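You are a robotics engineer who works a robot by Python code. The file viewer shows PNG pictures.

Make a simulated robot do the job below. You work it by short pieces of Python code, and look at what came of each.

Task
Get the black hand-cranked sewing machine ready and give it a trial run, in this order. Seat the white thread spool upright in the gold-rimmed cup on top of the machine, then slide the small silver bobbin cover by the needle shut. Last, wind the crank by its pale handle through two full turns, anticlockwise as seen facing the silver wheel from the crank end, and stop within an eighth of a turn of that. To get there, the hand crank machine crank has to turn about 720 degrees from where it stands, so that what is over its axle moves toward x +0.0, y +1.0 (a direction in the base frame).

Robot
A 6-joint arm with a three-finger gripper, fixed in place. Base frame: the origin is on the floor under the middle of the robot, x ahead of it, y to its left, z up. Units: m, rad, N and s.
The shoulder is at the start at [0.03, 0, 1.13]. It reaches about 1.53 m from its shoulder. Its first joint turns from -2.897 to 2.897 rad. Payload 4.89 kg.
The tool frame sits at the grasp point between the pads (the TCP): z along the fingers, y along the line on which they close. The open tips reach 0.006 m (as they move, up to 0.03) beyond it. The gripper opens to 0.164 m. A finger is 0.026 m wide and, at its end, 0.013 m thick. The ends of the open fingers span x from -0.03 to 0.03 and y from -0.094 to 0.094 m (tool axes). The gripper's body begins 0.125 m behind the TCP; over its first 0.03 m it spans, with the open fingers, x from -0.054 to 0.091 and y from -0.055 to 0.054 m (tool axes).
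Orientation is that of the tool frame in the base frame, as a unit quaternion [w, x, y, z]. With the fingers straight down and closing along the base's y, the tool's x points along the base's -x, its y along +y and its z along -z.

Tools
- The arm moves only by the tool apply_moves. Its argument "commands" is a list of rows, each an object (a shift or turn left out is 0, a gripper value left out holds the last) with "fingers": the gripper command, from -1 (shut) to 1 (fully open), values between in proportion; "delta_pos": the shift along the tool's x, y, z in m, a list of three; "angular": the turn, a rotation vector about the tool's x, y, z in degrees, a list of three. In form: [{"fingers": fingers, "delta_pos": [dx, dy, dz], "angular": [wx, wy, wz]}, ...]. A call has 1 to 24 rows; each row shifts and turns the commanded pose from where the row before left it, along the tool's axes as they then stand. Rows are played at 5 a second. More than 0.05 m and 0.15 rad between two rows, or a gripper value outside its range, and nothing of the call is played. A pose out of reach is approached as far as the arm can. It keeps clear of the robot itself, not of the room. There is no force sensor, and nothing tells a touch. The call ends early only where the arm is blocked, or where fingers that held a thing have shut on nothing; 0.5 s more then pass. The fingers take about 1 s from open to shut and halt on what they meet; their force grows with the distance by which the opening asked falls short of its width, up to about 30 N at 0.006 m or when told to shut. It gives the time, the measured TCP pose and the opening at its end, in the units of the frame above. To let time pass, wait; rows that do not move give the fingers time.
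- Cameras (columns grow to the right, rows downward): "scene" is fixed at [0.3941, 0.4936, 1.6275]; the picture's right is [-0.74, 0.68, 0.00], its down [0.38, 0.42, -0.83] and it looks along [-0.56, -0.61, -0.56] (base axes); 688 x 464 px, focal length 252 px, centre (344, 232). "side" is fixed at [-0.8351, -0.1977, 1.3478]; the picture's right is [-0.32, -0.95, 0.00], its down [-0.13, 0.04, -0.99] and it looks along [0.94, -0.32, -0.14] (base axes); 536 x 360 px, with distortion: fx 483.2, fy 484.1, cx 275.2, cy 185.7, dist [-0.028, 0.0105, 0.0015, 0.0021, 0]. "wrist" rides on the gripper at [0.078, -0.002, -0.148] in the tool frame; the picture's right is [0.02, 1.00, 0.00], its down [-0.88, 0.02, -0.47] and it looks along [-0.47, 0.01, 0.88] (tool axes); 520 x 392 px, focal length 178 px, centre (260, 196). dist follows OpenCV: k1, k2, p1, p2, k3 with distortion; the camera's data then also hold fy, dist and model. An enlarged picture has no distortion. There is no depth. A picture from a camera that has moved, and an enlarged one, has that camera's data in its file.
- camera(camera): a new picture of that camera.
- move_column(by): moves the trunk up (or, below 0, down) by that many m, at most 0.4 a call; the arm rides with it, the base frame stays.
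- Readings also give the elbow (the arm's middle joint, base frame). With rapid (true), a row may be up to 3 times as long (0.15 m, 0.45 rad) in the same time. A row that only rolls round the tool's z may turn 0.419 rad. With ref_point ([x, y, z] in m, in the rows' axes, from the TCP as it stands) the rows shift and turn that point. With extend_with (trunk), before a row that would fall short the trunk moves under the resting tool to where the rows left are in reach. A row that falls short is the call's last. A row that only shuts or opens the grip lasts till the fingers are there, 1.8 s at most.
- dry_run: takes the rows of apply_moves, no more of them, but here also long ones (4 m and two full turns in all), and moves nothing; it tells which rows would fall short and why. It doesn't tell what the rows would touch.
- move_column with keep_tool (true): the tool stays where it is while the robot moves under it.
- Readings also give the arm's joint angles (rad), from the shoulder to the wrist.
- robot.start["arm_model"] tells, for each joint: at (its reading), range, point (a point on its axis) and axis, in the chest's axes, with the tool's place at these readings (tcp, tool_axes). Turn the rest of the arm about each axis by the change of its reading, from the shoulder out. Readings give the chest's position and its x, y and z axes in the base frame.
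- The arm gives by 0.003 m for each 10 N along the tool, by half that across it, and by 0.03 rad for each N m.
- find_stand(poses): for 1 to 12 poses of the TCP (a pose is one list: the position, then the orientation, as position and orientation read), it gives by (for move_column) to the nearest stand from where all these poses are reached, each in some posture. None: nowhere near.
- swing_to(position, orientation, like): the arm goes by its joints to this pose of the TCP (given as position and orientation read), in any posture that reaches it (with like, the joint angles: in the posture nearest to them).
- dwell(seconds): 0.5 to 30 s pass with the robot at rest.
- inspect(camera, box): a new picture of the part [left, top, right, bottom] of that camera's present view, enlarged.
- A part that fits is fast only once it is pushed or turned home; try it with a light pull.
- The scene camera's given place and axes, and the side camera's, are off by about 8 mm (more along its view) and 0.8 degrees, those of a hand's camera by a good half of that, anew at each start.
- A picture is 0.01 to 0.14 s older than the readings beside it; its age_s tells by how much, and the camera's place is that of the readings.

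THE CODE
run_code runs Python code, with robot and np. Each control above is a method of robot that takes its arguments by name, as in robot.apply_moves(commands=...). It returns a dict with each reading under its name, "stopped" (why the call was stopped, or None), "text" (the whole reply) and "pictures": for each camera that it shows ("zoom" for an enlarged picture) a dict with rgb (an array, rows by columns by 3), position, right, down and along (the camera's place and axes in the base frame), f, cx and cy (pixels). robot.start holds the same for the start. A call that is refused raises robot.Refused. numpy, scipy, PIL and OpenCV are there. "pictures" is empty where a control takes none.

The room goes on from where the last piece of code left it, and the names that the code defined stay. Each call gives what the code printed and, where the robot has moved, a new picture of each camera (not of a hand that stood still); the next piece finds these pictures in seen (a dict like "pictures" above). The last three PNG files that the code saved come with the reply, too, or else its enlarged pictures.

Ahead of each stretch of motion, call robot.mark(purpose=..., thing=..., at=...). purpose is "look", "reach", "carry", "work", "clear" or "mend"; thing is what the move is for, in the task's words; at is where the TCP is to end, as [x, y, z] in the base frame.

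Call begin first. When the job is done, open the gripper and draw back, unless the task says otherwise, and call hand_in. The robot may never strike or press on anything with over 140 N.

Request:
begin()

```text
The code runs in /workdir/runs/start0.
time: 0.0
position: [0.493, -0.3108, 1.4303]
orientation: [0.0, 0.001, 1.0, 0.0]
grip_width: 0.1634
joint angles: [0.592, -0.15, 0.0, 1.552, 0.0, 1.571, -0.59]
elbow: [-0.0429, 0.0491, 1.7165]
trunk travel left (down, up): [-0.177, 0.213]
chest position: [-0.0009, 0.0006, 1.1311]
chest axes: [[1.0, -0.0004, 0.0], [0.0004, 1.0, 0.0], [0.0, 0.0, 1.0]]
at 0 s; pictures: scene, wrist, side
```

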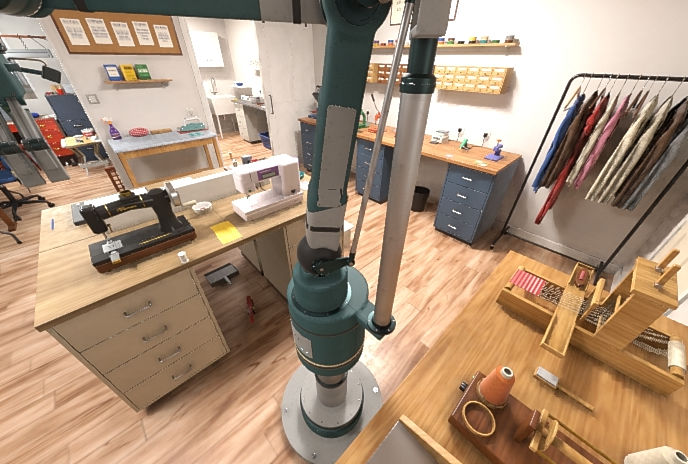

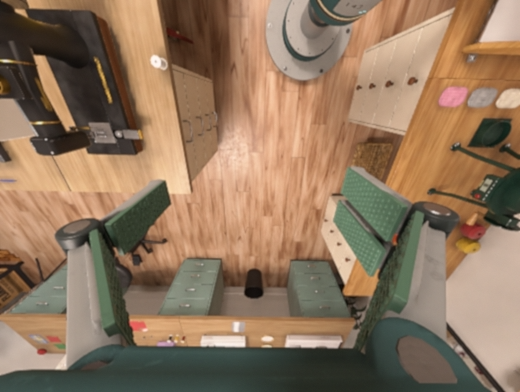

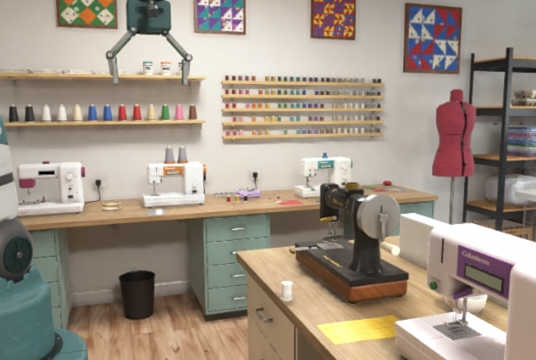

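```python
print(robot.start.keys())
print(robot.start['text'])
print(robot.start['arm_model'])
for k,v in robot.start['pictures'].items():
    print(k,{a:b for a,b in v.items() if a!='rgb'})
from PIL import Image
z1=robot.inspect(camera='scene',box=[70,170,220,280])
z2=robot.inspect(camera='side',box=[270,170,430,310])
z3=robot.inspect(camera='wrist',box=[0,0,200,170])
for z in (z1,z2,z3):
    print(z['text']); print({a:b for a,b in z['pictures']['zoom'].items() if a!='rgb'}, z['pictures']['zoom']['rgb'].shape)
```

```text
dict_keys(['stopped', 'text', 'time', 'position', 'orientation', 'grip_width', 'joint angles', 'elbow', 'trunk travel left (down, up)', 'chest position', 'chest axes', 'pictures', 'arm_model'])
time: 0.0
position: [0.493, -0.3108, 1.4303]
orientation: [0.0, 0.001, 1.0, 0.0]
grip_width: 0.1634
joint angles: [0.592, -0.15, 0.0, 1.552, 0.0, 1.571, -0.59]
elbow: [-0.0429, 0.0491, 1.7165]
trunk travel left (down, up): [-0.177, 0.213]
chest position: [-0.0009, 0.0006, 1.1311]
chest axes: [[1.0, -0.0004, 0.0], [0.0004, 1.0, 0.0], [0.0, 0.0, 1.0]]
{'at': [0.59097, -0.15062, 0.0, 1.55073, 0.0, 1.5708, -0.59062], 'range': [[-2.86234, 2.86234], [-0.90757, 1.46608], [0.0, 0.0], [0.48869, 2.9147], [-2.86234, 2.86234], [-2.00713, 2.00713], [-3.00197, 3.00197]], 'point': [[0.03, 0.0, -0.178], [0.03, 0.0, 0.0], [0.0079, 0.0149, 0.1758], [-0.0438, 0.0495, 0.5861], [0.4104, -0.2553, 0.597], [0.4935, -0.311, 0.597], [0.4935, -0.311, 0.532]], 'axis': [[0.0, 0.0, -1.0], [0.0, 0.0, 0.0], [0.0, 0.0, 0.0], [0.0, 0.0, 0.0], [0.8304, -0.5572, 0.0], [0.5572, 0.8304, 0.0], [0.0, -0.0001, -1.0]], 'slides': [False, False, False, False, False, False, False], 'tcp': [0.4935, -0.3111, 0.3], 'tool_axes': [[-1.0, 0.0005, 0.0], [0.0005, 1.0, -0.0001], [0.0, -0.0001, -1.0]]}
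scene {'position': array([0.3941, 0.4936, 1.6275]), 'right': array([-0.7354,  0.6777,  0.    ]), 'down': array([ 0.3829,  0.4155, -0.8251]), 'along': array([-0.5591, -0.6068, -0.565 ]), 'f': 252.5, 'cx': 344.0, 'cy': 232.0, 'age_s': 0.115}
wrist {'position': array([ 0.4146, -0.3129,  1.5771]), 'right': array([-1.820e-02,  9.999e-01,  2.000e-04]), 'down': array([0.8802, 0.0159, 0.4744]), 'along': array([ 0.4743,  0.0088, -0.8803]), 'f': 178.4, 'cx': 260.0, 'cy': 196.0, 'age_s': 0.123}
side {'position': array([-0.8351, -0.1977,  1.3478]), 'right': array([-0.3193, -0.9476,  0.    ]), 'down': array([-0.1326,  0.0447, -0.9902]), 'along': array([ 0.9383, -0.3162, -0.14  ]), 'f': 483.2, 'cx': 275.2, 'cy': 185.7, 'fy': 484.1, 'dist': array([-0.028 ,  0.0105,  0.0015,  0.0021,  0.    ]), 'model': 'radial', 'age_s': 0.101}
4.22 times; it has an f, cx and cy of its own
{'position': array([0.3941, 0.4936, 1.6275]), 'right': array([-0.7354,  0.6777,  0.    ]), 'down': array([ 0.3829,  0.4155, -0.8251]), 'along': array([-0.5591, -0.6068, -0.565 ]), 'f': 1065.1, 'cx': 1183.4, 'cy': 261.5, 'age_s': 0.115} (464, 688, 3)
2.55 times; it has an f, cx and cy of its own
{'position': array([-0.8351, -0.1977,  1.3478]), 'right': array([-0.3193, -0.9476,  0.    ]), 'down': array([-0.1326,  0.0447, -0.9902]), 'along': array([ 0.9383, -0.3162, -0.14  ]), 'f': 1233.4, 'cx': 76.8, 'cy': 40.2, 'age_s': 0.101} (357, 536, 3)
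2.31 times; it has an f, cx and cy of its own
{'position': array([ 0.4146, -0.3129,  1.5771]), 'right': array([-1.820e-02,  9.999e-01,  2.000e-04]), 'down': array([0.8802, 0.0159, 0.4744]), 'along': array([ 0.4743,  0.0088, -0.8803]), 'f': 411.4, 'cx': 599.5, 'cy': 452.0, 'age_s': 0.123} (392, 520, 3)
at 0 s; pictures: 002_zoom.png, 003_zoom.png, 004_zoom.png
```

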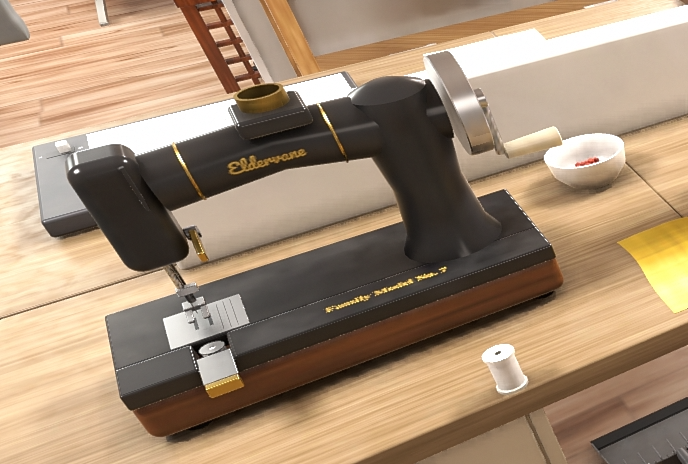

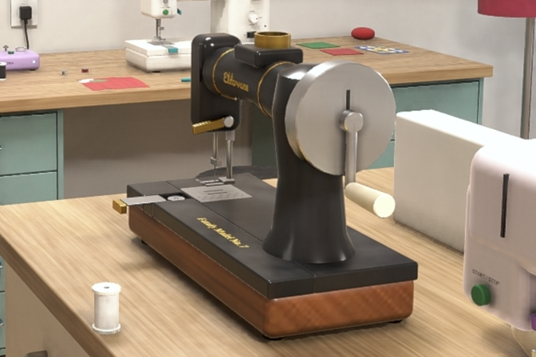

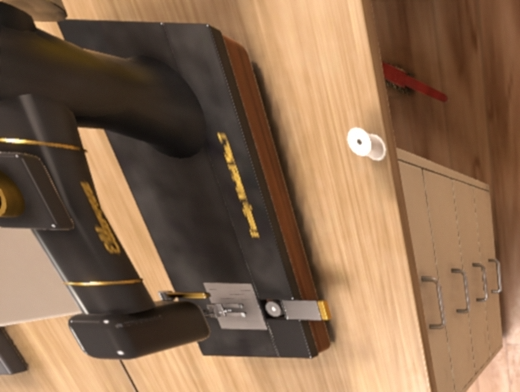

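```python
import cv2
from scipy.spatial.transform import Rotation as Rot
def ray(p,u,v):
    d=p['along']+p['right']*(u-p['cx'])/p['f']+p['down']*(v-p['cy'])/p.get('fy',p['f'])
    return np.array(p['position']),d/np.linalg.norm(d)
def proj(p,X):
    d=np.array(X)-p['position']; z=d@p['along']
    return np.array([p['cx']+p['f']*(d@p['right'])/z,p['cy']+p.get('fy',p['f'])*(d@p['down'])/z])
def tri(*obs):
    A=np.zeros((3,3));b=np.zeros(3);rs=[]
    for p,u,v in obs:
        o,d=ray(p,u,v);M=np.eye(3)-np.outer(d,d);A+=M;b+=M@o;rs.append((o,M))
    X=np.linalg.solve(A,b)
    return X,[round(float(np.linalg.norm(M@(X-o))),4) for o,M in rs]
def onz(p,u,v,z):
    o,d=ray(p,u,v);return o+d*(z-o[2])/d[2]
def zoom(c,box):
    return robot.inspect(camera=c,box=box)['pictures']['zoom']
Z1,Z2,Z3=[z['pictures']['zoom'] for z in (z1,z2,z3)]
print(tri((Z1,498,353),(Z2,106,288),(Z3,359,142)))
print(tri((Z1,260,95),(Z2,273,35)))
print(tri((Z1,225,387),(Z2,119,206),(Z3,323,311)))
print(tri((Z1,212,347),(Z2,177,198),(Z3,274,309)))
print(tri((Z1,556,136),(Z2,384,206)))
a=zoom('scene',[90,225,150,275]); b=zoom('side',[280,225,360,270]); c=zoom('wrist',[85,105,160,160])
```

```text
(array([ 0.32718372, -0.62464852,  0.91690508]), [0.0089, 0.0057, 0.0077])
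(array([ 0.41409242, -0.85540768,  1.15847255]), [0.0018, 0.0018])
(array([ 0.53792536, -0.71869521,  0.93793491]), [0.0098, 0.0045, 0.0108])
(array([ 0.53680112, -0.79252433,  0.941701  ]), [0.0118, 0.0028, 0.011])
(array([ 0.17492249, -0.85555804,  1.02412278]), [0.0047, 0.0047])
at 0 s; pictures: 005_zoom.png, 006_zoom.png, 007_zoom.png
```

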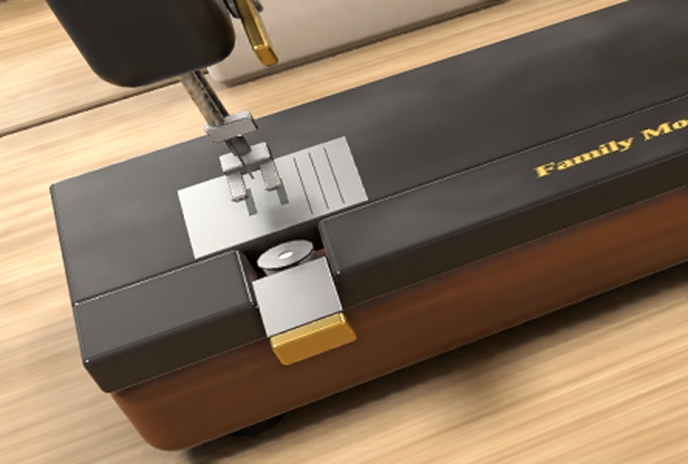

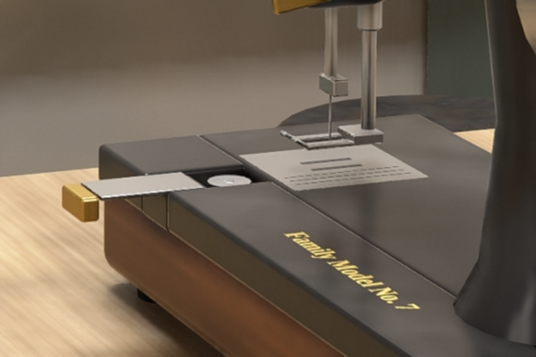

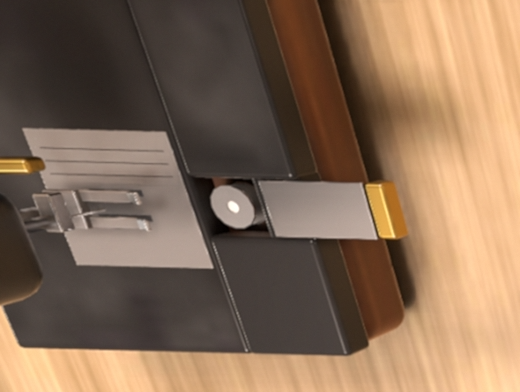

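```python
A1,B1,C1=a,b,c
A2=zoom('scene',[165,240,205,270]); B2=zoom('side',[265,275,310,305]); C2=zoom('wrist',[135,45,185,80])
```

```text
at 0 s; pictures: 008_zoom.png, 009_zoom.png, 010_zoom.png
```

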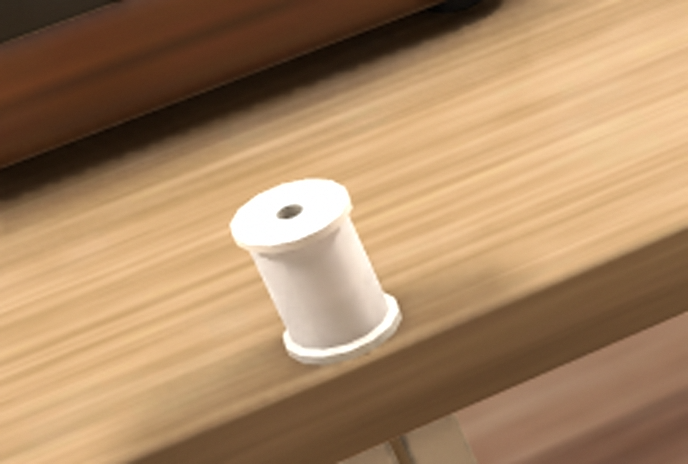

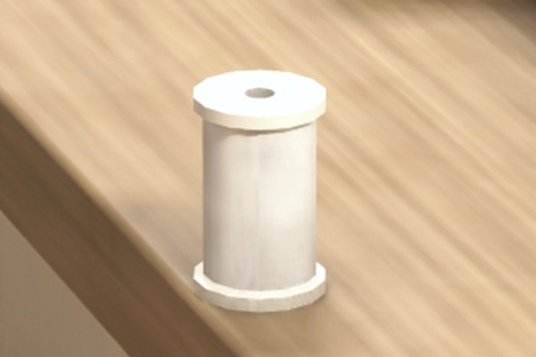

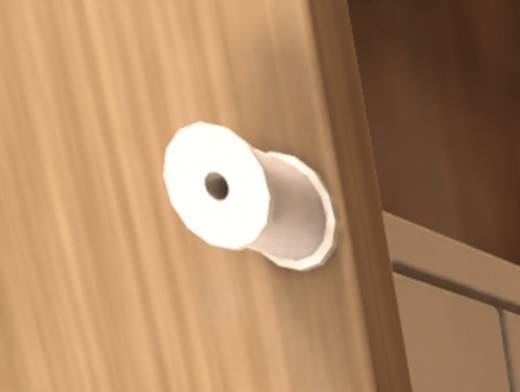

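```python
A3=zoom('scene',[110,170,215,240]); B3=zoom('side',[340,175,430,235]); B4=zoom('side',[345,205,430,265])
```

```text
at 0 s; pictures: 011_zoom.png, 012_zoom.png, 013_zoom.png
```

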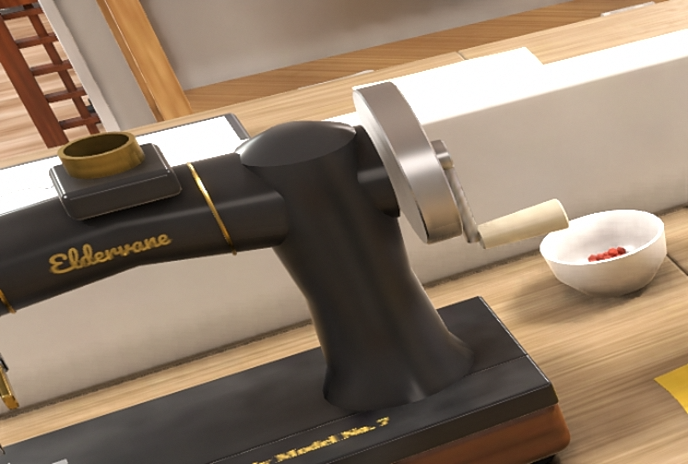

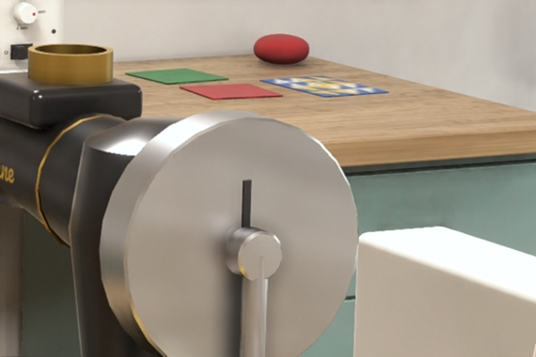

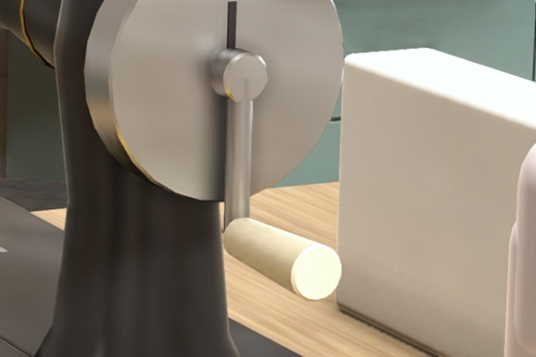

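```python
A5=zoom('scene',[0,40,150,195]); B5=zoom('side',[90,0,210,90]); C5=zoom('wrist',[0,0,520,392])
```

```text
at 0 s; pictures: 014_zoom.png, 015_zoom.png, 016_zoom.png
```

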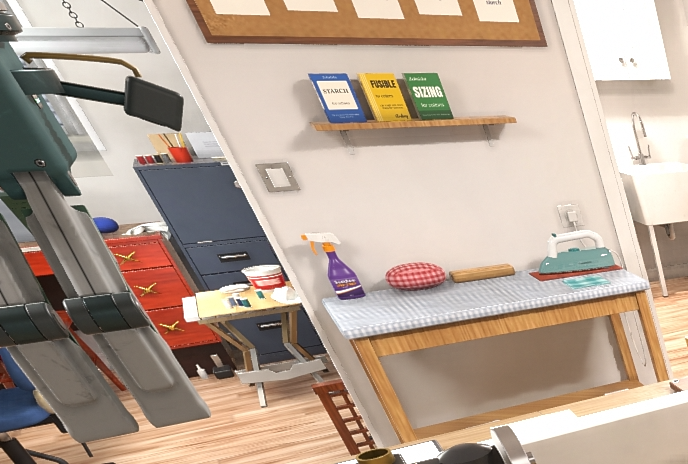

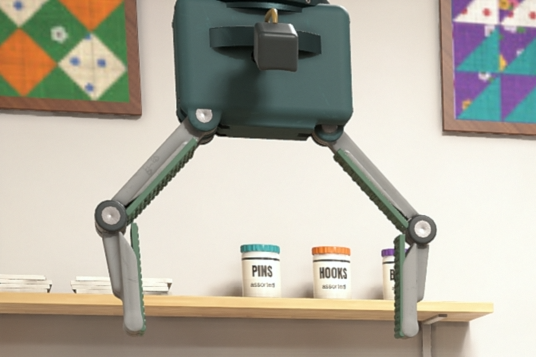

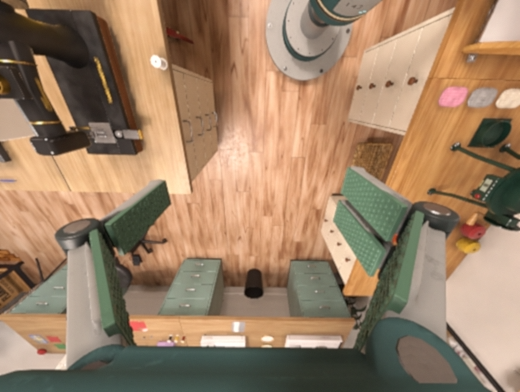

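```python
def sheet(ps,name):
    h=max(p['rgb'].shape[0] for p in ps)
    im=np.hstack([np.pad(p['rgb'],((0,h-p['rgb'].shape[0]),(0,0),(0,0))) for p in ps])
    Image.fromarray(im).save(name)
A6=zoom('scene',[20,290,110,350]); B6=zoom('side',[225,235,305,290]); C6=zoom('wrist',[150,150,230,210])
```

```text
at 0 s; pictures: 017_zoom.png, 018_zoom.png, 019_zoom.png
```

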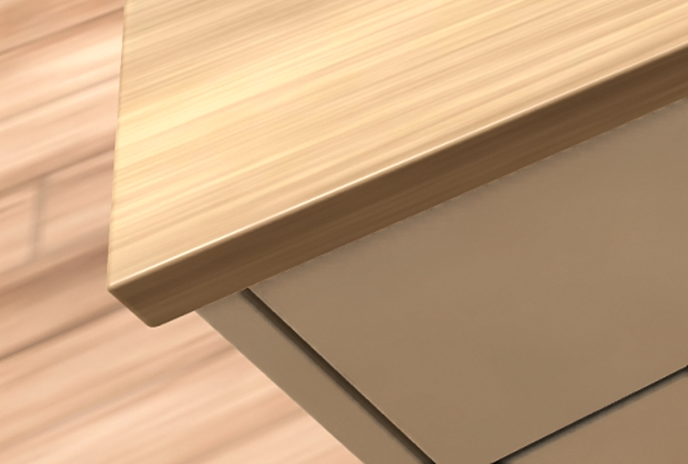

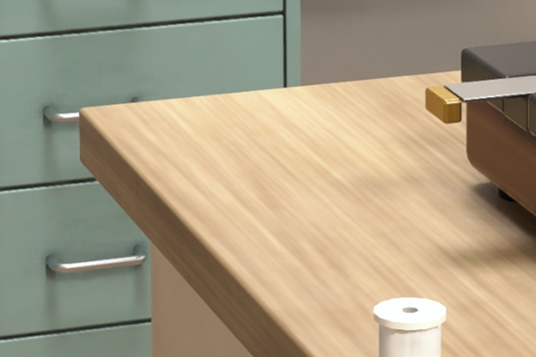

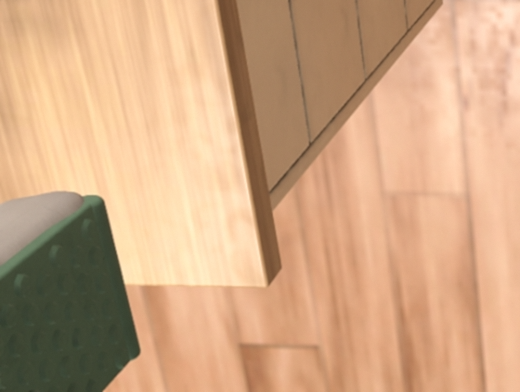

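```python
A7=zoom('scene',[165,140,315,250]); B7=zoom('side',[360,200,536,360]); A8=zoom('scene',[160,205,210,250])
```

```text
at 0 s; pictures: 020_zoom.png, 021_zoom.png, 022_zoom.png
```

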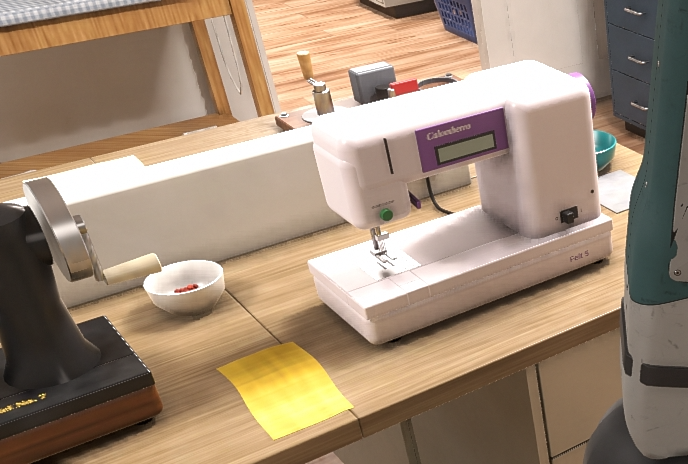

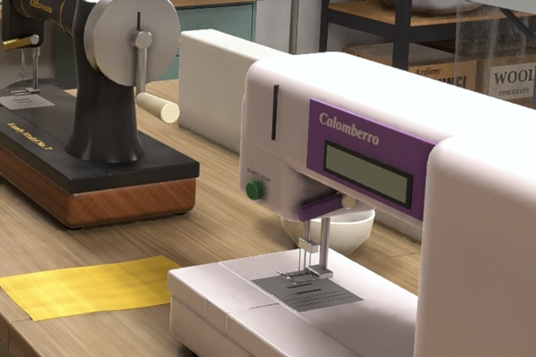

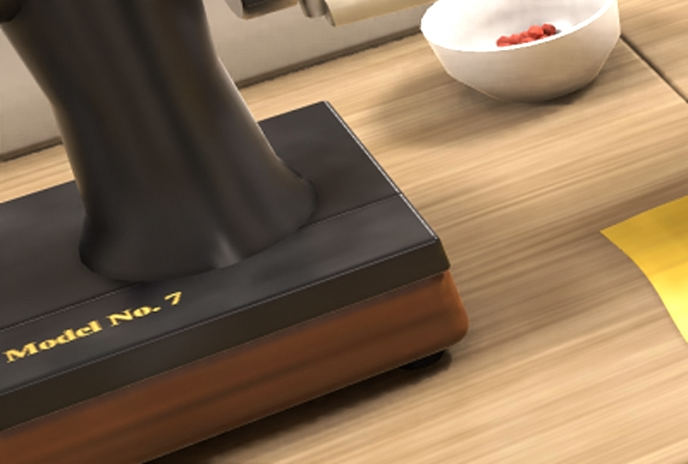

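```python
from scipy.optimize import least_squares
OBS=[]
def add(name,*o):
    for cam,p,u,v in o: OBS.append((name,cam,p,u,v))
S,D,W='scene','side','wrist'
add('bobbin',(S,A1,286,255),(D,B1,229,180),(W,C1,233,207))
add('np1',(S,A1,368,198),(D,B1,293,191),(W,C1,166,131))
add('np2',(S,A1,345,136),(D,B1,428,177),(W,C1,22,128))
add('np3',(S,A1,195,258),(D,B1,240,155),(W,C1,213,269))
add('cv1',(S,A1,342,311),(D,B1,100,196),(W,C1,364,183))
add('cv2',(S,A1,269,336),(D,B1,82,183),(W,C1,378,239))
add('cv3',(S,A1,325,257),(D,B1,203,186),(W,C1,259,180))
add('cv4',(S,A1,252,281),(D,B1,181,172),(W,C1,275,236))
add('spool',(S,A2,289,212),(D,B2,259,92),(W,C2,216,185))
add('bed1',(S,A1,85,362),(D,B1,101,145),(W,C1,347,353))
add('bed2',(S,A8,438,239),(D,Z2,268,283),(W,Z3,211,25))
add('bed3',(S,A8,326,101),(D,Z2,417,263),(W,Z3,62,21))
add('desk',(S,A6,108,288),(D,B6,80,109),(W,C6,267,286))
add('cup',(S,A3,97,147),(D,B3,70,50))
add('hend',(S,A3,561,213),(D,B4,318,272))
add('green',(S,A7,387,214),(D,B7,252,190))
add('cl1',(S,A7,217,368),(D,B7,-3,279))
add('cl2',(S,A7,274,439),(D,B7,33,321))
add('cl3',(S,A7,292,341),(D,B7,162,256))
add('slot_t',(S,A7,384,138),(D,B7,276,85))
add('slot_b',(S,A7,393,174),(D,B7,274,140))
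add('pur1',(S,A7,415,131),(D,B7,310,99))
def corr(p,c):
    q={k:v for k,v in p.items()}
    M=np.array([p['right'],p['down'],p['along']]).T
    U,_,Vt=np.linalg.svd(M);M=U@Vt
    q['position']=p['position']+M@c[:3]
    M2=M@Rot.from_rotvec(c[3:]).as_matrix()
    q['right'],q['down'],q['along']=M2.T
    return q
SIG={S:[.006,.006,.01,.01,.01,.01],D:[.006,.006,.01,.01,.01,.01],W:[.003,.003,.005,.006,.006,.006]}
def BA(extra=None):
    global CAL,P
    names=sorted({o[0] for o in OBS if sum(1 for k in OBS if k[0]==o[0])>1})
    X0=[tri(*[(p,u,v) for n,c,p,u,v in OBS if n==nm])[0] for nm in names]
    def unpack(x):
        return {c:x[6*i:6*i+6] for i,c in enumerate((S,D,W))},{n:x[18+3*i:21+3*i] for i,n in enumerate(names)}
    def res(x):
        cal,Pp=unpack(x);r=[]
        for n,c,p,u,v in OBS:
            if n in Pp: r+=list((proj(corr(p,cal[c]),Pp[n])-[u+.5,v+.5])/(1.0+p['f']*0.0004))
        for c in cal: r+=list(cal[c]/SIG[c])
        zs=np.array([Pp[n][2] for n in ('bed1','bed2','bed3','np1','np2','np3')]); r+=list((zs-zs.mean())/0.001)
        zs=np.array([Pp[n][2] for n in ('desk','cl1','cl2','cl3')]); r+=list((zs-zs.mean())/0.002)
        if extra: r+=list(extra(cal,Pp))
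        return np.array(r)
    s=least_squares(res,np.r_[np.zeros(18),np.ravel(X0)],loss='soft_l1',x_scale=0.01)
    CAL,P=unpack(s.x)
    return s
np.set_printoptions(precision=4,suppress=True,linewidth=150)
s=BA()
print(CAL)
for n in P: print(n,P[n],[np.round(proj(corr(p,CAL[c]),P[n])-[u+.5,v+.5],1).tolist() for m,c,p,u,v in OBS if m==n])
C7=zoom('wrist',[255,0,385,90]); C8=zoom('wrist',[80,165,200,265]); C9=zoom('wrist',[300,155,460,285])
```

```text
{'scene': array([ 0.0002, -0.0018,  0.0041, -0.0076,  0.0152,  0.0016]), 'side': array([ 0.0022,  0.003 ,  0.0046, -0.0083,  0.0101,  0.0041]), 'wrist': array([ 0.001 ,  0.0005, -0.001 ,  0.0017,  0.0013, -0.0009])}
bed1 [ 0.6029 -0.7696  0.925 ] [[0.4, -0.6], [-0.0, -0.7], [0.2, 0.4]]
bed2 [ 0.2137 -0.7649  0.9248] [[0.2, -0.3], [-0.8, -0.6], [-0.4, 0.0]]
bed3 [ 0.2139 -0.9366  0.9251] [[0.3, 1.3], [-1.7, -0.1], [-1.9, 0.1]]
bobbin [ 0.5291 -0.8054  0.9227] [[-0.7, -0.9], [-0.0, 0.9], [0.3, -0.3]]
cl1 [ 0.1916 -0.6684  0.8551] [[1.0, 79.9], [0.9, -22.1]]
cl2 [ 0.1275 -0.6805  0.8269] [[0.9, 0.6], [0.3, -16.5]]
cl3 [ 0.0486 -0.7837  0.8872] [[-0.8, 0.1], [0.0, 10.2]]
cup [ 0.3927 -0.8608  1.1446] [[0.0, 0.2], [0.1, -0.2]]
cv1 [ 0.5159 -0.7342  0.9254] [[-0.2, -0.4], [-1.0, 1.1], [-0.3, -0.0]]
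cv2 [ 0.5426 -0.7357  0.9248] [[-0.9, 1.0], [-0.9, 0.0], [-0.6, -1.2]]
cv3 [ 0.5155 -0.786   0.9254] [[-0.2, -0.5], [-0.3, 0.7], [0.0, 0.0]]
cv4 [ 0.5425 -0.7869  0.9255] [[-0.2, -0.0], [0.8, -0.5], [0.4, -0.2]]
desk [ 0.7993 -0.6194  0.8537] [[0.4, -0.2], [-1.2, -0.1], [-0.4, 0.9]]
green [-0.105  -0.7681  1.0222] [[0.0, 0.0], [0.0, -0.0]]
hend [ 0.151  -0.8554  1.0115] [[-0.1, -0.4], [-0.1, 0.3]]
np1 [ 0.4935 -0.8232  0.926 ] [[0.7, 1.2], [2.2, -0.7], [0.3, 0.3]]
np2 [ 0.4935 -0.8932  0.9258] [[0.3, -0.3], [2.4, -0.2], [0.8, 0.3]]
np3 [ 0.5595 -0.8246  0.9256] [[-0.6, 0.6], [0.0, 0.2], [-0.1, -0.6]]
pur1 [-0.1654 -0.7715  1.1171] [[0.0, 0.0], [0.0, -0.0]]
slot_b [-0.1253 -0.7715  1.0714] [[-0.2, -0.8], [-0.2, 0.5]]
slot_t [-0.124  -0.772   1.1182] [[0.1, 0.3], [0.1, -0.2]]
spool [ 0.3162 -0.6326  0.9009] [[-0.3, -2.2], [0.2, 1.2], [0.4, 0.2]]
at 0 s; pictures: 023_zoom.png, 024_zoom.png, 025_zoom.png
```

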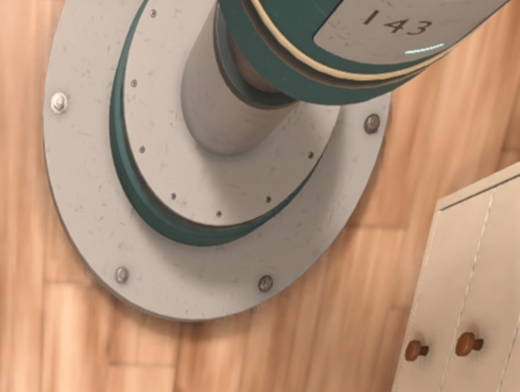

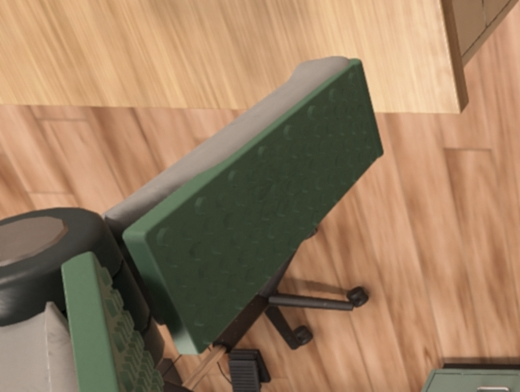

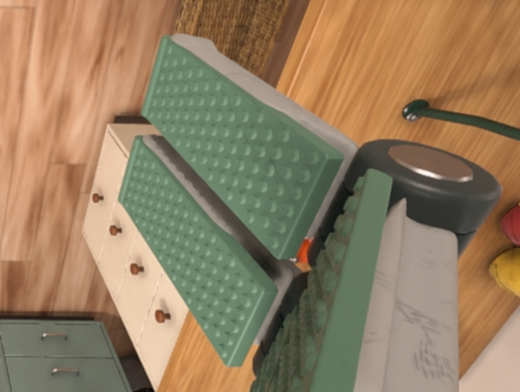

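```python
OBS[:]=[o for o in OBS if not o[0].startswith('cl')]
def Rq(q): return Rot.from_quat([q[1],q[2],q[3],q[0]]).as_matrix()
def qR(R):
    q=Rot.from_matrix(R).as_quat(); return [q[3],q[0],q[1],q[2]]
p0=np.array(robot.start['position']);R0=Rq(robot.start['orientation'])
TIPS=[(C8,362,60,.013,-1),(C8,384,153,-.013,-1),(C9,163,38,.03,1),(C9,141,113,.004,1),(C9,133,137,-.004,1),(C9,118,207,-.03,1)]
for p,u,v,x,sy in TIPS:
    o,d=ray(corr(p,CAL[W]),u+.5,v+.5);o=R0.T@(o-p0);d=R0.T@d
    print(x,sy,o+d*(sy*.0817-o[1])/d[1], o+d*(.006-o[2])/d[2])
def BA(extra=None):
    global CAL,P
    names=sorted({o[0] for o in OBS if sum(1 for k in OBS if k[0]==o[0])>1})
    X0=[tri(*[(p,u,v) for n,c,p,u,v in OBS if n==nm])[0] for nm in names]
    def unpack(x):
        return {c:x[6*i:6*i+6] for i,c in enumerate((S,D,W))},{n:x[18+3*i:21+3*i] for i,n in enumerate(names)}
    def res(x):
        cal,Pp=unpack(x);r=[]
        for n,c,p,u,v in OBS:
            if n in Pp: r+=list((proj(corr(p,cal[c]),Pp[n])-[u+.5,v+.5])/(1.0+p['f']*0.0004))
        for c in cal: r+=list(cal[c]/SIG[c])
        zs=np.array([Pp[n][2] for n in ('bed1','bed2','bed3')]); r+=list((zs-zs.mean())/0.0005)
        if extra: r+=list(extra(cal,Pp))
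        return np.array(r)
    s=least_squares(res,np.r_[np.zeros(18),np.ravel(X0)],loss='soft_l1',x_scale=0.01)
    CAL,P=unpack(s.x)
    return s
def report():
    print(CAL)
    for n in P: print(n,P[n],[np.round(proj(corr(p,CAL[c]),P[n])-[u+.5,v+.5],1).tolist() for m,c,p,u,v in OBS if m==n])
BA();report()
B8=zoom('side',[95,45,205,95]); A9=zoom('scene',[0,130,80,195]); A10=zoom('scene',[270,350,400,464])
for p,c in ((B8,D),(A9,S)):
    for _,u,v,x,sy in TIPS: print(c,x,sy,proj(corr(p,CAL[c]),p0+R0@[x,sy*.0817,.006]),proj(corr(p,CAL[c]),p0+R0@[x,sy*.094,.006]))
```

```text
0.013 -1 [ 0.015  -0.0817 -0.0042] [ 0.0105 -0.0874  0.006 ]
-0.013 -1 [-0.0089 -0.0817 -0.0046] [-0.0153 -0.0877  0.006 ]
0.03 1 [0.025  0.0817 0.0103] [0.0264 0.0794 0.006 ]
0.004 1 [-0.0016  0.0817  0.0116] [0.0012 0.0788 0.006 ]
-0.004 1 [-0.0115  0.0817  0.0127] [-0.0077  0.0783  0.006 ]
-0.03 1 [-0.0395  0.0817  0.0103] [-0.0363  0.0795  0.006 ]
{'scene': array([ 0.0004, -0.0011,  0.0044, -0.006 ,  0.0141,  0.0014]), 'side': array([ 0.0017,  0.0028,  0.0017, -0.0079,  0.0107,  0.001 ]), 'wrist': array([ 0.0007,  0.0007, -0.0009,  0.0015,  0.    , -0.0024])}
bed1 [ 0.6039 -0.7716  0.925 ] [[0.4, -0.2], [0.4, -0.2], [0.2, 0.4]]
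bed2 [ 0.2142 -0.7672  0.9249] [[0.4, 0.4], [-0.5, -0.5], [-0.5, 0.1]]
bed3 [ 0.2145 -0.9401  0.925 ] [[0.5, 2.0], [-1.1, 0.6], [-2.4, 0.3]]
bobbin [ 0.5299 -0.8073  0.9232] [[-0.6, -0.8], [-0.1, 0.9], [0.2, -0.3]]
cup [ 0.3936 -0.8623  1.1458] [[-0.0, -0.1], [-0.0, 0.1]]
cv1 [ 0.5167 -0.736   0.9258] [[-0.2, -0.3], [-0.9, 0.8], [-0.3, -0.0]]
cv2 [ 0.5434 -0.7375  0.9251] [[-0.9, 1.0], [-0.8, -0.1], [-0.5, -1.2]]
cv3 [ 0.5163 -0.7879  0.9258] [[-0.1, -0.5], [-0.3, 0.7], [-0.0, 0.1]]
cv4 [ 0.5433 -0.7887  0.9259] [[-0.2, 0.0], [0.8, -0.5], [0.4, -0.2]]
desk [ 0.8003 -0.6212  0.8533] [[0.4, 0.2], [-0.6, 0.0], [-0.4, 0.7]]
green [-0.1047 -0.7705  1.0228] [[0.1, 0.2], [0.1, -0.2]]
hend [ 0.1516 -0.8576  1.0123] [[-0.1, -0.3], [-0.1, 0.3]]
np1 [ 0.4942 -0.8246  0.9272] [[0.7, 0.6], [1.2, -1.8], [0.3, 0.3]]
np2 [ 0.4943 -0.8948  0.9268] [[0.3, -0.7], [1.4, -0.7], [0.7, 0.3]]
np3 [ 0.5603 -0.8264  0.9262] [[-0.6, 0.3], [-0.3, 0.1], [-0.2, -0.5]]
pur1 [-0.1651 -0.7737  1.118 ] [[0.0, 0.1], [0.0, -0.1]]
slot_b [-0.1249 -0.7738  1.0722] [[-0.2, -0.6], [-0.2, 0.4]]
slot_t [-0.1236 -0.7742  1.1192] [[0.1, 0.4], [0.1, -0.3]]
spool [ 0.3167 -0.6344  0.901 ] [[-0.0, -1.2], [1.2, 0.2], [0.7, 0.2]]
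side 0.013 -1 [418.4527 244.2788] [440.9381 244.7443]
side -0.013 -1 [411.7669 247.001 ] [433.8546 247.4496]
side 0.03 1 [106.468  235.8049] [ 81.5185 235.2817]
side 0.004 1 [105.5527 238.8459] [ 81.093  238.3429]
side -0.004 1 [105.2782 239.7576] [ 80.9655 239.2606]
side -0.03 1 [104.4087 242.6464] [ 80.5614 242.1681]
scene 0.013 -1 [399.7635 210.9796] [399.55   201.7701]
scene -0.013 -1 [287.791  229.2482] [288.9812 219.576 ]
scene 0.03 1 [486.9996 342.811 ] [488.5497 355.88  ]
scene 0.004 1 [357.5004 368.3502] [357.1207 382.2099]
scene -0.004 1 [316.0661 376.5216] [315.0441 390.6393]
scene -0.03 1 [175.868  404.1708] [172.5831 419.1792]
at 0 s; pictures: 026_zoom.png, 027_zoom.png, 028_zoom.png
```

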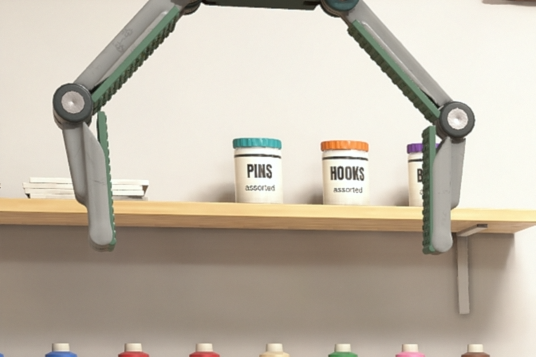

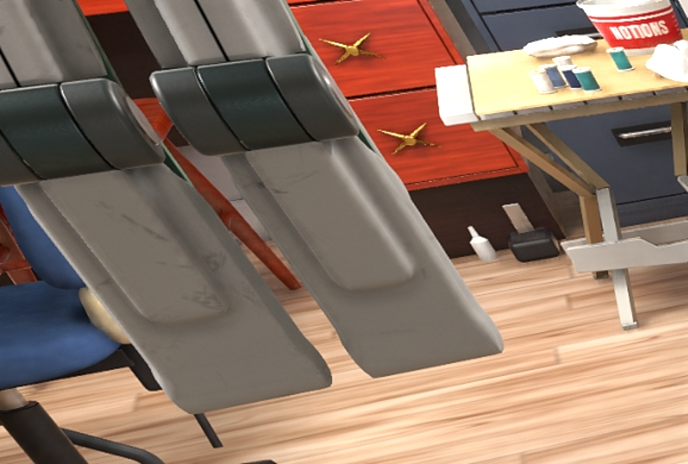

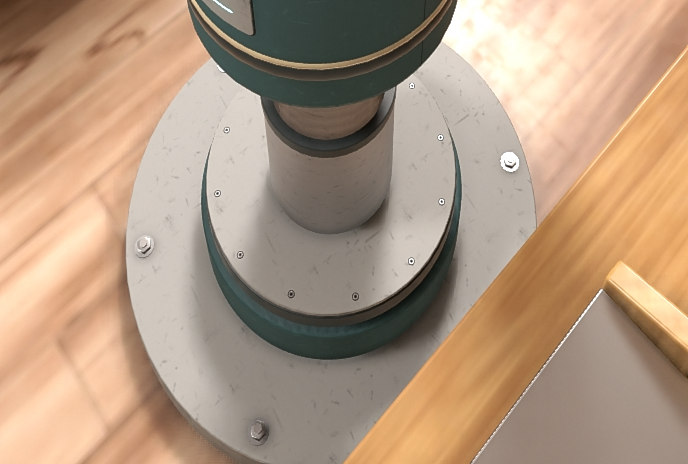

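```python
def tipray(p,u,v,cal,pp=p0,RR=R0):
    o,d=ray(corr(p,cal),u+.5,v+.5);return RR.T@(o-pp),RR.T@d
def extra0(cal,Pp):
    Q=[]
    for p,u,v,x,sy in TIPS:
        o,d=tipray(p,u,v,cal[W]);Q.append(o+d*(sy*.0822-o[1])/d[1])
    Q=np.array(Q);r=[]
    r+=list((Q[:,2]-Q[:,2].mean())/.001)
    r+=[(Q[:,2].mean()-.0055)/.0015,(Q[0,0]+Q[1,0])/2/.0007,(Q[2,0]+Q[5,0])/2/.0007,(Q[3,0]+Q[4,0])/2/.0007]
    pb=corr(B8,cal[D])
    m=(proj(pb,p0+R0@[0,.0817,.0055])+proj(pb,p0+R0@[0,-.0817,.0055]))/2
    r+=list((m-[(115.5+426)/2,249.5])/3)
    pa=corr(A9,cal[S])
    m=proj(pa,p0+R0@[0,.088,.005])
    r+=list((m-[350,381])/7)
    return r
BA(extra0);report()
print(np.round(extra0(CAL,P),1))
def T(*o): return tri(*[(corr(p,CAL[c]),u+.5,v+.5) for c,p,u,v in o])
print('lever tip',T((S,A1,270,60),(D,Z2,194,129),(W,C1,43,163)))
# spool size
pb=corr(B2,CAL[D]);dist=(P['spool']-pb['position'])@pb['along'];print('flange',134*dist/pb['f'],'body',114*dist/pb['f'])
for h in (.04,.045,.05): print(h,proj(pb,P['spool']-[0,0,h]))
pb=corr(B3,CAL[D]);dist=(P['cup']-pb['position'])@pb['along'];print('cup',85*dist/pb['f'],'h',29*dist/pb['f'])
```

```text
{'scene': array([-0.0003, -0.0023,  0.0018, -0.0048,  0.0147, -0.0006]), 'side': array([ 0.0012, -0.0012,  0.0011, -0.0082,  0.0075,  0.0006]), 'wrist': array([ 0.0058, -0.0018, -0.0016, -0.0002, -0.0006, -0.0081])}
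bed1 [ 0.6039 -0.7658  0.9289] [[0.5, -0.2], [0.6, 0.2], [0.3, 0.6]]
bed2 [ 0.2157 -0.7629  0.9288] [[0.1, 1.0], [-0.6, -0.5], [-0.8, -0.1]]
bed3 [ 0.2163 -0.9351  0.9289] [[-0.3, 2.8], [-1.6, 0.7], [-2.5, -0.2]]
bobbin [ 0.5302 -0.8016  0.9272] [[-0.7, -0.9], [-0.1, 1.1], [0.2, -0.3]]
cup [ 0.3949 -0.8572  1.1492] [[-0.1, -0.5], [-0.2, 0.6]]
cv1 [ 0.5168 -0.7305  0.9298] [[0.2, -0.4], [-0.8, 0.8], [-0.3, 0.3]]
cv2 [ 0.5435 -0.7319  0.9292] [[-0.6, 0.9], [-0.7, -0.2], [-0.5, -0.7]]
cv3 [ 0.5166 -0.7823  0.9299] [[-0.0, -0.5], [-0.4, 0.8], [-0.0, 0.2]]
cv4 [ 0.5435 -0.783   0.93  ] [[-0.1, -0.1], [0.8, -0.4], [0.4, -0.1]]
desk [ 0.799  -0.615   0.8576] [[0.6, 0.1], [-0.0, -0.1], [-0.1, 1.1]]
green [-0.1028 -0.7676  1.0266] [[0.1, 0.4], [0.1, -0.2]]
hend [ 0.1532 -0.8536  1.0161] [[-0.1, -0.4], [-0.1, 0.3]]
np1 [ 0.4947 -0.819   0.9311] [[0.6, 0.6], [1.0, -1.6], [0.2, 0.2]]
np2 [ 0.495  -0.8891  0.9307] [[-0.2, -0.6], [1.2, -0.4], [0.7, -0.1]]
np3 [ 0.5606 -0.8205  0.9302] [[-0.7, 0.2], [-0.4, 0.2], [-0.2, -0.7]]
pur1 [-0.163  -0.7712  1.1217] [[0.1, 0.2], [0.0, -0.1]]
slot_b [-0.123  -0.7711  1.0759] [[-0.1, -0.5], [-0.1, 0.3]]
slot_t [-0.1215 -0.7715  1.1229] [[0.1, 0.5], [0.1, -0.3]]
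spool [ 0.3174 -0.6301  0.9051] [[0.9, -1.1], [2.0, -0.6], [0.8, 0.5]]
[ 0.2 -0.  -0.5  0.4  1.3 -1.3 -0.8  0.1 -0.7  0.1 -0.4 -0.4 -0.5 -0.2]
lever tip (array([ 0.4976, -0.8083,  1.0195]), [0.0012, 0.0024, 0.0013])
flange 0.029851208128568896 body 0.025395803930275032
0.04 [260.743  263.3142]
0.045 [260.6522 284.6353]
0.05 [260.5614 305.9319]
cup 0.041151267944557056 h 0.01403984435755476
at 0 s; pictures: none, as the robot has not moved
```

```python
from scipy.spatial.transform import Slerp
RD=np.diag([-1.,1,-1])
cur={'p':p0.copy(),'R':R0.copy(),'g':1.0}
def gcmd(w): return float(np.clip(2*w/.164-1,-1,1))
def mkrows(poses,start=None):
    st=start or cur
    p,R=st['p'].copy(),st['R'].copy();rows=[]
    for q,Q,g in poses:
        rows.append({'fingers':float(g),'delta_pos':(R.T@(q-p)).tolist(),'angular':Rot.from_matrix(R.T@Q).as_rotvec(degrees=True).tolist()})
        p,R=np.array(q),Q
    return rows
def play(poses):
    global last
    r=robot.apply_moves(commands=mkrows(poses));last=r
    cur['p'],cur['R'],cur['g']=np.array(poses[-1][0]),poses[-1][1],poses[-1][2]
    print(r['text']);print('stopped',r['stopped'],'err',np.array(r['position'])-cur['p'],Rot.from_matrix(Rq(r['orientation'])@cur['R'].T).as_rotvec())
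    return r
def bez(ctrl,R1=None,g1=None,n=None,vmax=.042,ease=(True,True),rwin=(0,1),gwin=(0,1)):
    from scipy.special import comb
    C=np.array([cur['p']]+[np.array(c,float) for c in ctrl]);k=len(C)-1
    t=np.linspace(0,1,600)[:,None]
    B=sum(comb(k,i)*t**i*(1-t)**(k-i)*C[i] for i in range(k+1))
    L=np.r_[0,np.cumsum(np.linalg.norm(np.diff(B,axis=0),axis=1))]
    R1=cur['R'] if R1 is None else R1; g1=cur['g'] if g1 is None else g1
    def prof(n):
        w=np.ones(n)
        for i,f in enumerate((.35,.75)):
            if i<n:
                if ease[0]: w[i]=min(w[i],f)
                if ease[1]: w[-1-i]=min(w[-1-i],f)
        return w/w.sum()
    if n is None:
        n=2
        while prof(n).max()*L[-1]>vmax: n+=1
    s=np.cumsum(prof(n));sl=Slerp([0,1],Rot.from_matrix([cur['R'],R1]))
    win=lambda a,w:float(np.clip((a-w[0])/(w[1]-w[0]),0,1))
    return [(np.array([np.interp(a*L[-1],L,B[:,j]) for j in range(3)]),sl(win(a,rwin)).as_matrix(),cur['g']+(g1-cur['g'])*win(a,gwin)) for a in s]
Rt=Rot.from_euler('y',-10,degrees=True).as_matrix()@RD
print(Rt)
print(robot.find_stand(poses=[[.317,-.63,.912]+qR(RD),[.395,-.857,1.22]+qR(RD),[.53,-.75,.94]+qR(RD),[.17,-.855,1.02]+qR(Rt),[.17,-.93,1.09]+qR(Rt),[.17,-.855,1.17]+qR(Rt)])['text'])
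path=bez([[.38,-.56,1.36],[.3174,-.630,1.22],[.3174,-.630,1.0]],R1=RD,g1=gcmd(.07))
for q in path: print(q[0],q[2])
print(robot.dry_run(commands=mkrows(path))['text'])
```

```text
[[-0.9848  0.      0.1736]
 [ 0.      1.      0.    ]
 [-0.1736  0.     -0.9848]]
by: 0.0
[ 0.4873 -0.3234  1.4266] 0.9736039794608472
[ 0.4749 -0.3501  1.4181] 0.9170410783055198
[ 0.4583 -0.385   1.4052] 0.8416238767650834
[ 0.4417 -0.4191  1.3902] 0.766206675224647
[ 0.425  -0.452   1.3727] 0.6907894736842106
[ 0.4086 -0.4834  1.3525] 0.6153722721437742
[ 0.3926 -0.5128  1.3291] 0.5399550706033378
[ 0.3773 -0.5396  1.3024] 0.4645378690629013
[ 0.3632 -0.5632  1.2722] 0.38912066752246477
[ 0.3507 -0.5832  1.239 ] 0.31370346598202836
[ 0.3401 -0.5992  1.203 ] 0.23828626444159196
[ 0.3316 -0.6115  1.165 ] 0.16286906290115555
[ 0.3252 -0.6202  1.1257] 0.08745186136071914
[ 0.3209 -0.6258  1.0855] 0.012034659820282623
[ 0.3183 -0.6289  1.0449] -0.06338254172015367
[ 0.3175 -0.6299  1.0143] -0.11994544287548115
[ 0.3174 -0.63    1.    ] -0.14634146341463383
would fall short: row 4, 5, 6, 7, 8, 9, 10, 11, 12, 13, 14, 15, 16 (row 4: the arm would meet the robot's body; short by 0.037 m and 0.0 rad; another posture of the arm reaches the last pose; with extend_with the robot looks for a place from which the rows are in reach)
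at 0 s; pictures: scene, wrist, side
```

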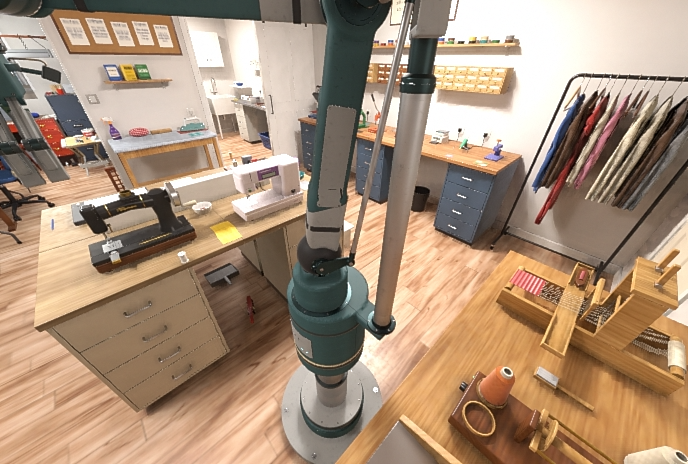

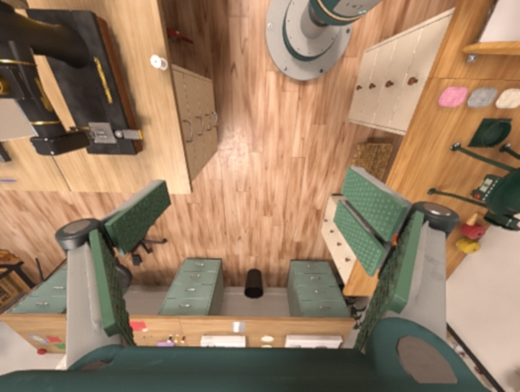

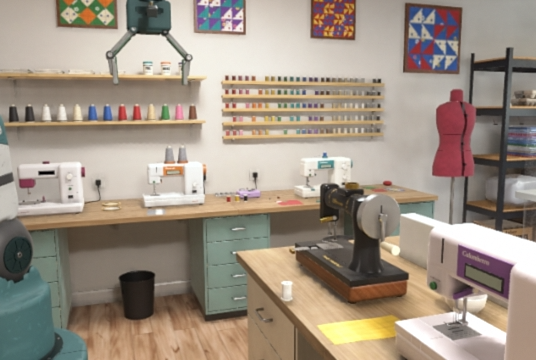

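```python
def dry(poses):
    t=robot.dry_run(commands=mkrows(poses))['text'];return t
for tgt in ([.3174,-.63,1.0],[.3174,-.63,1.43],[.493,-.311,1.0],[.5,-.5,1.3],[.45,-.6,1.2],[.395,-.857,1.25],[.53,-.72,1.0],[.17,-.855,1.1],[.44,-.42,1.43],[.44,-.42,1.39],[.46,-.44,1.39]):
    print(tgt,dry([(np.array(tgt),RD,1)]))
```

```text
[0.3174, -0.63, 1.0] would fall short: row 1 (row 1: the arm would meet the robot's body; short by 0.437 m and 0.0 rad; another posture of the arm reaches the last pose; with extend_with the robot looks for a place from which the rows are in reach)
[0.3174, -0.63, 1.43] would fall short: row 1 (row 1: the arm would meet the robot's body; short by 0.282 m and 0.0 rad; another posture of the arm reaches the last pose; with extend_with the robot looks for a place from which the rows are in reach)
[0.493, -0.311, 1.0] every row is in reach
[0.5, -0.5, 1.3] every row is in reach
[0.45, -0.6, 1.2] every row is in reach
[0.395, -0.857, 1.25] every row is in reach
[0.53, -0.72, 1.0] every row is in reach
[0.17, -0.855, 1.1] would fall short: row 1 (row 1: the arm would meet the robot's body; short by 0.624 m and 0.0 rad; another posture of the arm reaches the last pose; with extend_with the robot looks for a place from which the rows are in reach)
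[0.44, -0.42, 1.43] would fall short: row 1 (row 1: the arm would meet the robot's body; short by 0.038 m and 0.0 rad; the last pose is in reach with the trunk moved by -0.1 m; with extend_with the robot looks for a place from which the rows are in reach)
[0.44, -0.42, 1.39] would fall short: row 1 (row 1: the arm would meet the robot's body; short by 0.041 m and 0.0 rad; the last pose is in reach with the trunk moved by 0.1 m; with extend_with the robot looks for a place from which the rows are in reach)
[0.46, -0.44, 1.39] every row is in reach
at 0 s; pictures: scene, wrist, side
```

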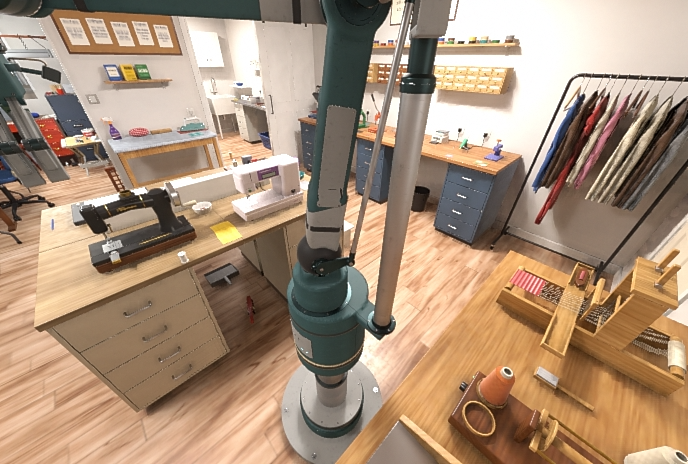

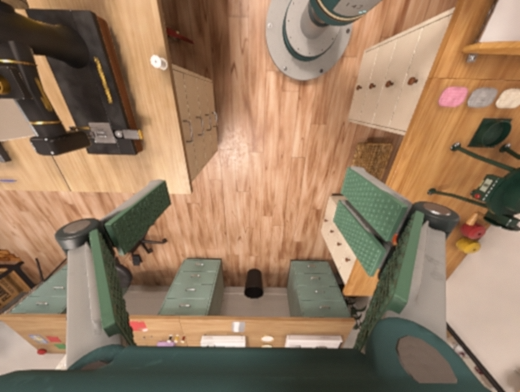

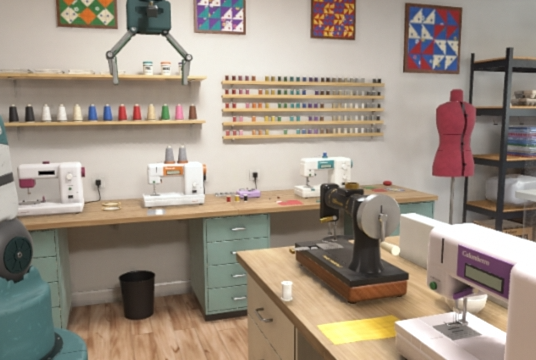

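```python
for c1 in ([.46,-.56,1.33],[.44,-.58,1.33],[.48,-.55,1.33]):
    path=bez([c1,[.3174,-.630,1.22],[.3174,-.630,1.0]],R1=RD,g1=gcmd(.07))
    print(c1,len(path),dry(path))
path=bez([[.46,-.56,1.33],[.3174,-.630,1.22],[.3174,-.630,1.0]],R1=RD,g1=gcmd(.07))
job=path[2::3]+[(np.array(q),R,0) for q,R in (([.3174,-.63,.91],RD),([.3174,-.63,1.05],RD),([.35,-.72,1.24],RD),([.395,-.857,1.25],RD),([.395,-.857,1.18],RD),([.395,-.857,1.25],RD),([.53,-.69,1.2],RD),([.53,-.69,.94],RD),([.53,-.75,.94],RD),([.53,-.69,1.0],RD),([.17,-.7,1.1],Rt),([.17,-.855,1.1],Rt),([.17,-.855,1.01],Rt),([.17,-.935,1.09],Rt),([.17,-.855,1.18],Rt),([.17,-.775,1.09],Rt),([.17,-.855,1.01],Rt))]
print(len(job),dry(job))
```

```text
[0.46, -0.56, 1.33] 17 every row is in reach
[0.44, -0.58, 1.33] 17 every row is in reach
[0.48, -0.55, 1.33] 17 every row is in reach
22 every row is in reach
at 0 s; pictures: scene, wrist, side
```

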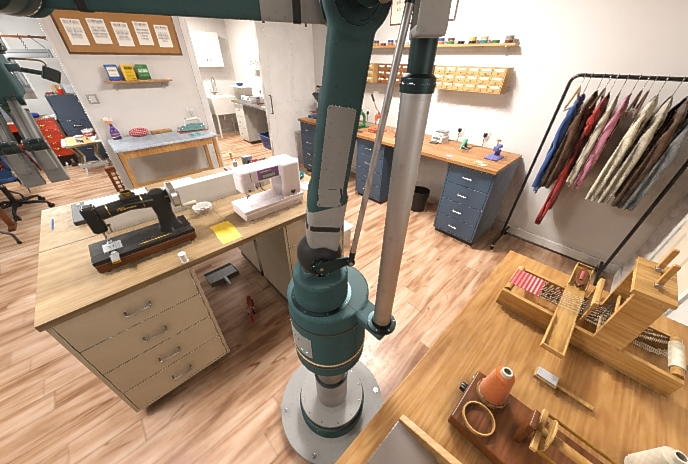

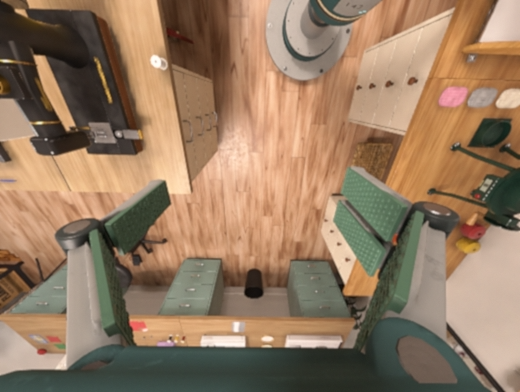

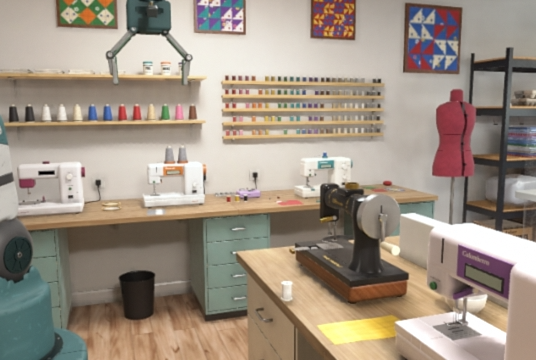

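```python
robot.mark(purpose='reach',thing='white thread spool',at=[.3174,-.630,.912])
path=bez([[.46,-.56,1.33],[.3174,-.630,1.22],[.3174,-.630,.975]],R1=RD,g1=gcmd(.065))
print(dry(path))
r=play(path)
p1=np.array(r['position']);R1_=Rq(r['orientation'])
def zat(c,X,half):
    p=robot.camera(camera=c)['pictures'][c]
    u,v=proj(corr(p,CAL[c]),X);H,Wd=p['rgb'].shape[:2]
    hw=half*Wd/H
    u=np.clip(u,hw,Wd-hw);v=np.clip(v,half,H-half)
    return zoom(c,[int(round(u-hw)),int(round(v-half)),int(round(u+hw)),int(round(v+half))])
A11=zat(S,P['spool']+[0,0,.03],25);B11=zat(D,P['spool']+[0,0,.03],35);C11=zat(W,P['spool'],50)
for p,c in ((A11,S),(B11,D),(C11,W)): print(proj(corr(p,CAL[c]),P['spool']),proj(corr(p,CAL[c]),p1+R1_@[0,0,.029]))
```

```text
every row is in reach
time: 4.0
position: [0.3181, -0.631, 0.9724]
orientation: [0.001, -0.003, 1.0, -0.002]
grip_width: 0.0641
joint angles: [1.141, 0.394, 0.0, 2.416, 0.0, 1.567, -1.145]
elbow: [0.1264, -0.2076, 1.6768]
joints allow a turn about the tool's z of: [4.014, -1.745]
trunk travel left (down, up): [-0.177, 0.213]
chest position: [-0.0008, 0.0006, 1.1312]
chest axes: [[1.0, 0.0, -0.0001], [0.0, 1.0, 0.0], [0.0001, 0.0, 1.0]]
stopped None err [ 0.0007 -0.001  -0.0026] [-0.004 -0.002  0.006]
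[367.5058 284.573 ] [335.8017 221.0842]
[268.0474 232.9864] [269.7093 161.1886]
[260.8822 194.9705] [253.072  245.6751]
at 4 s; pictures: scene, wrist, side, 052_zoom.png, 054_zoom.png, 056_zoom.png
```

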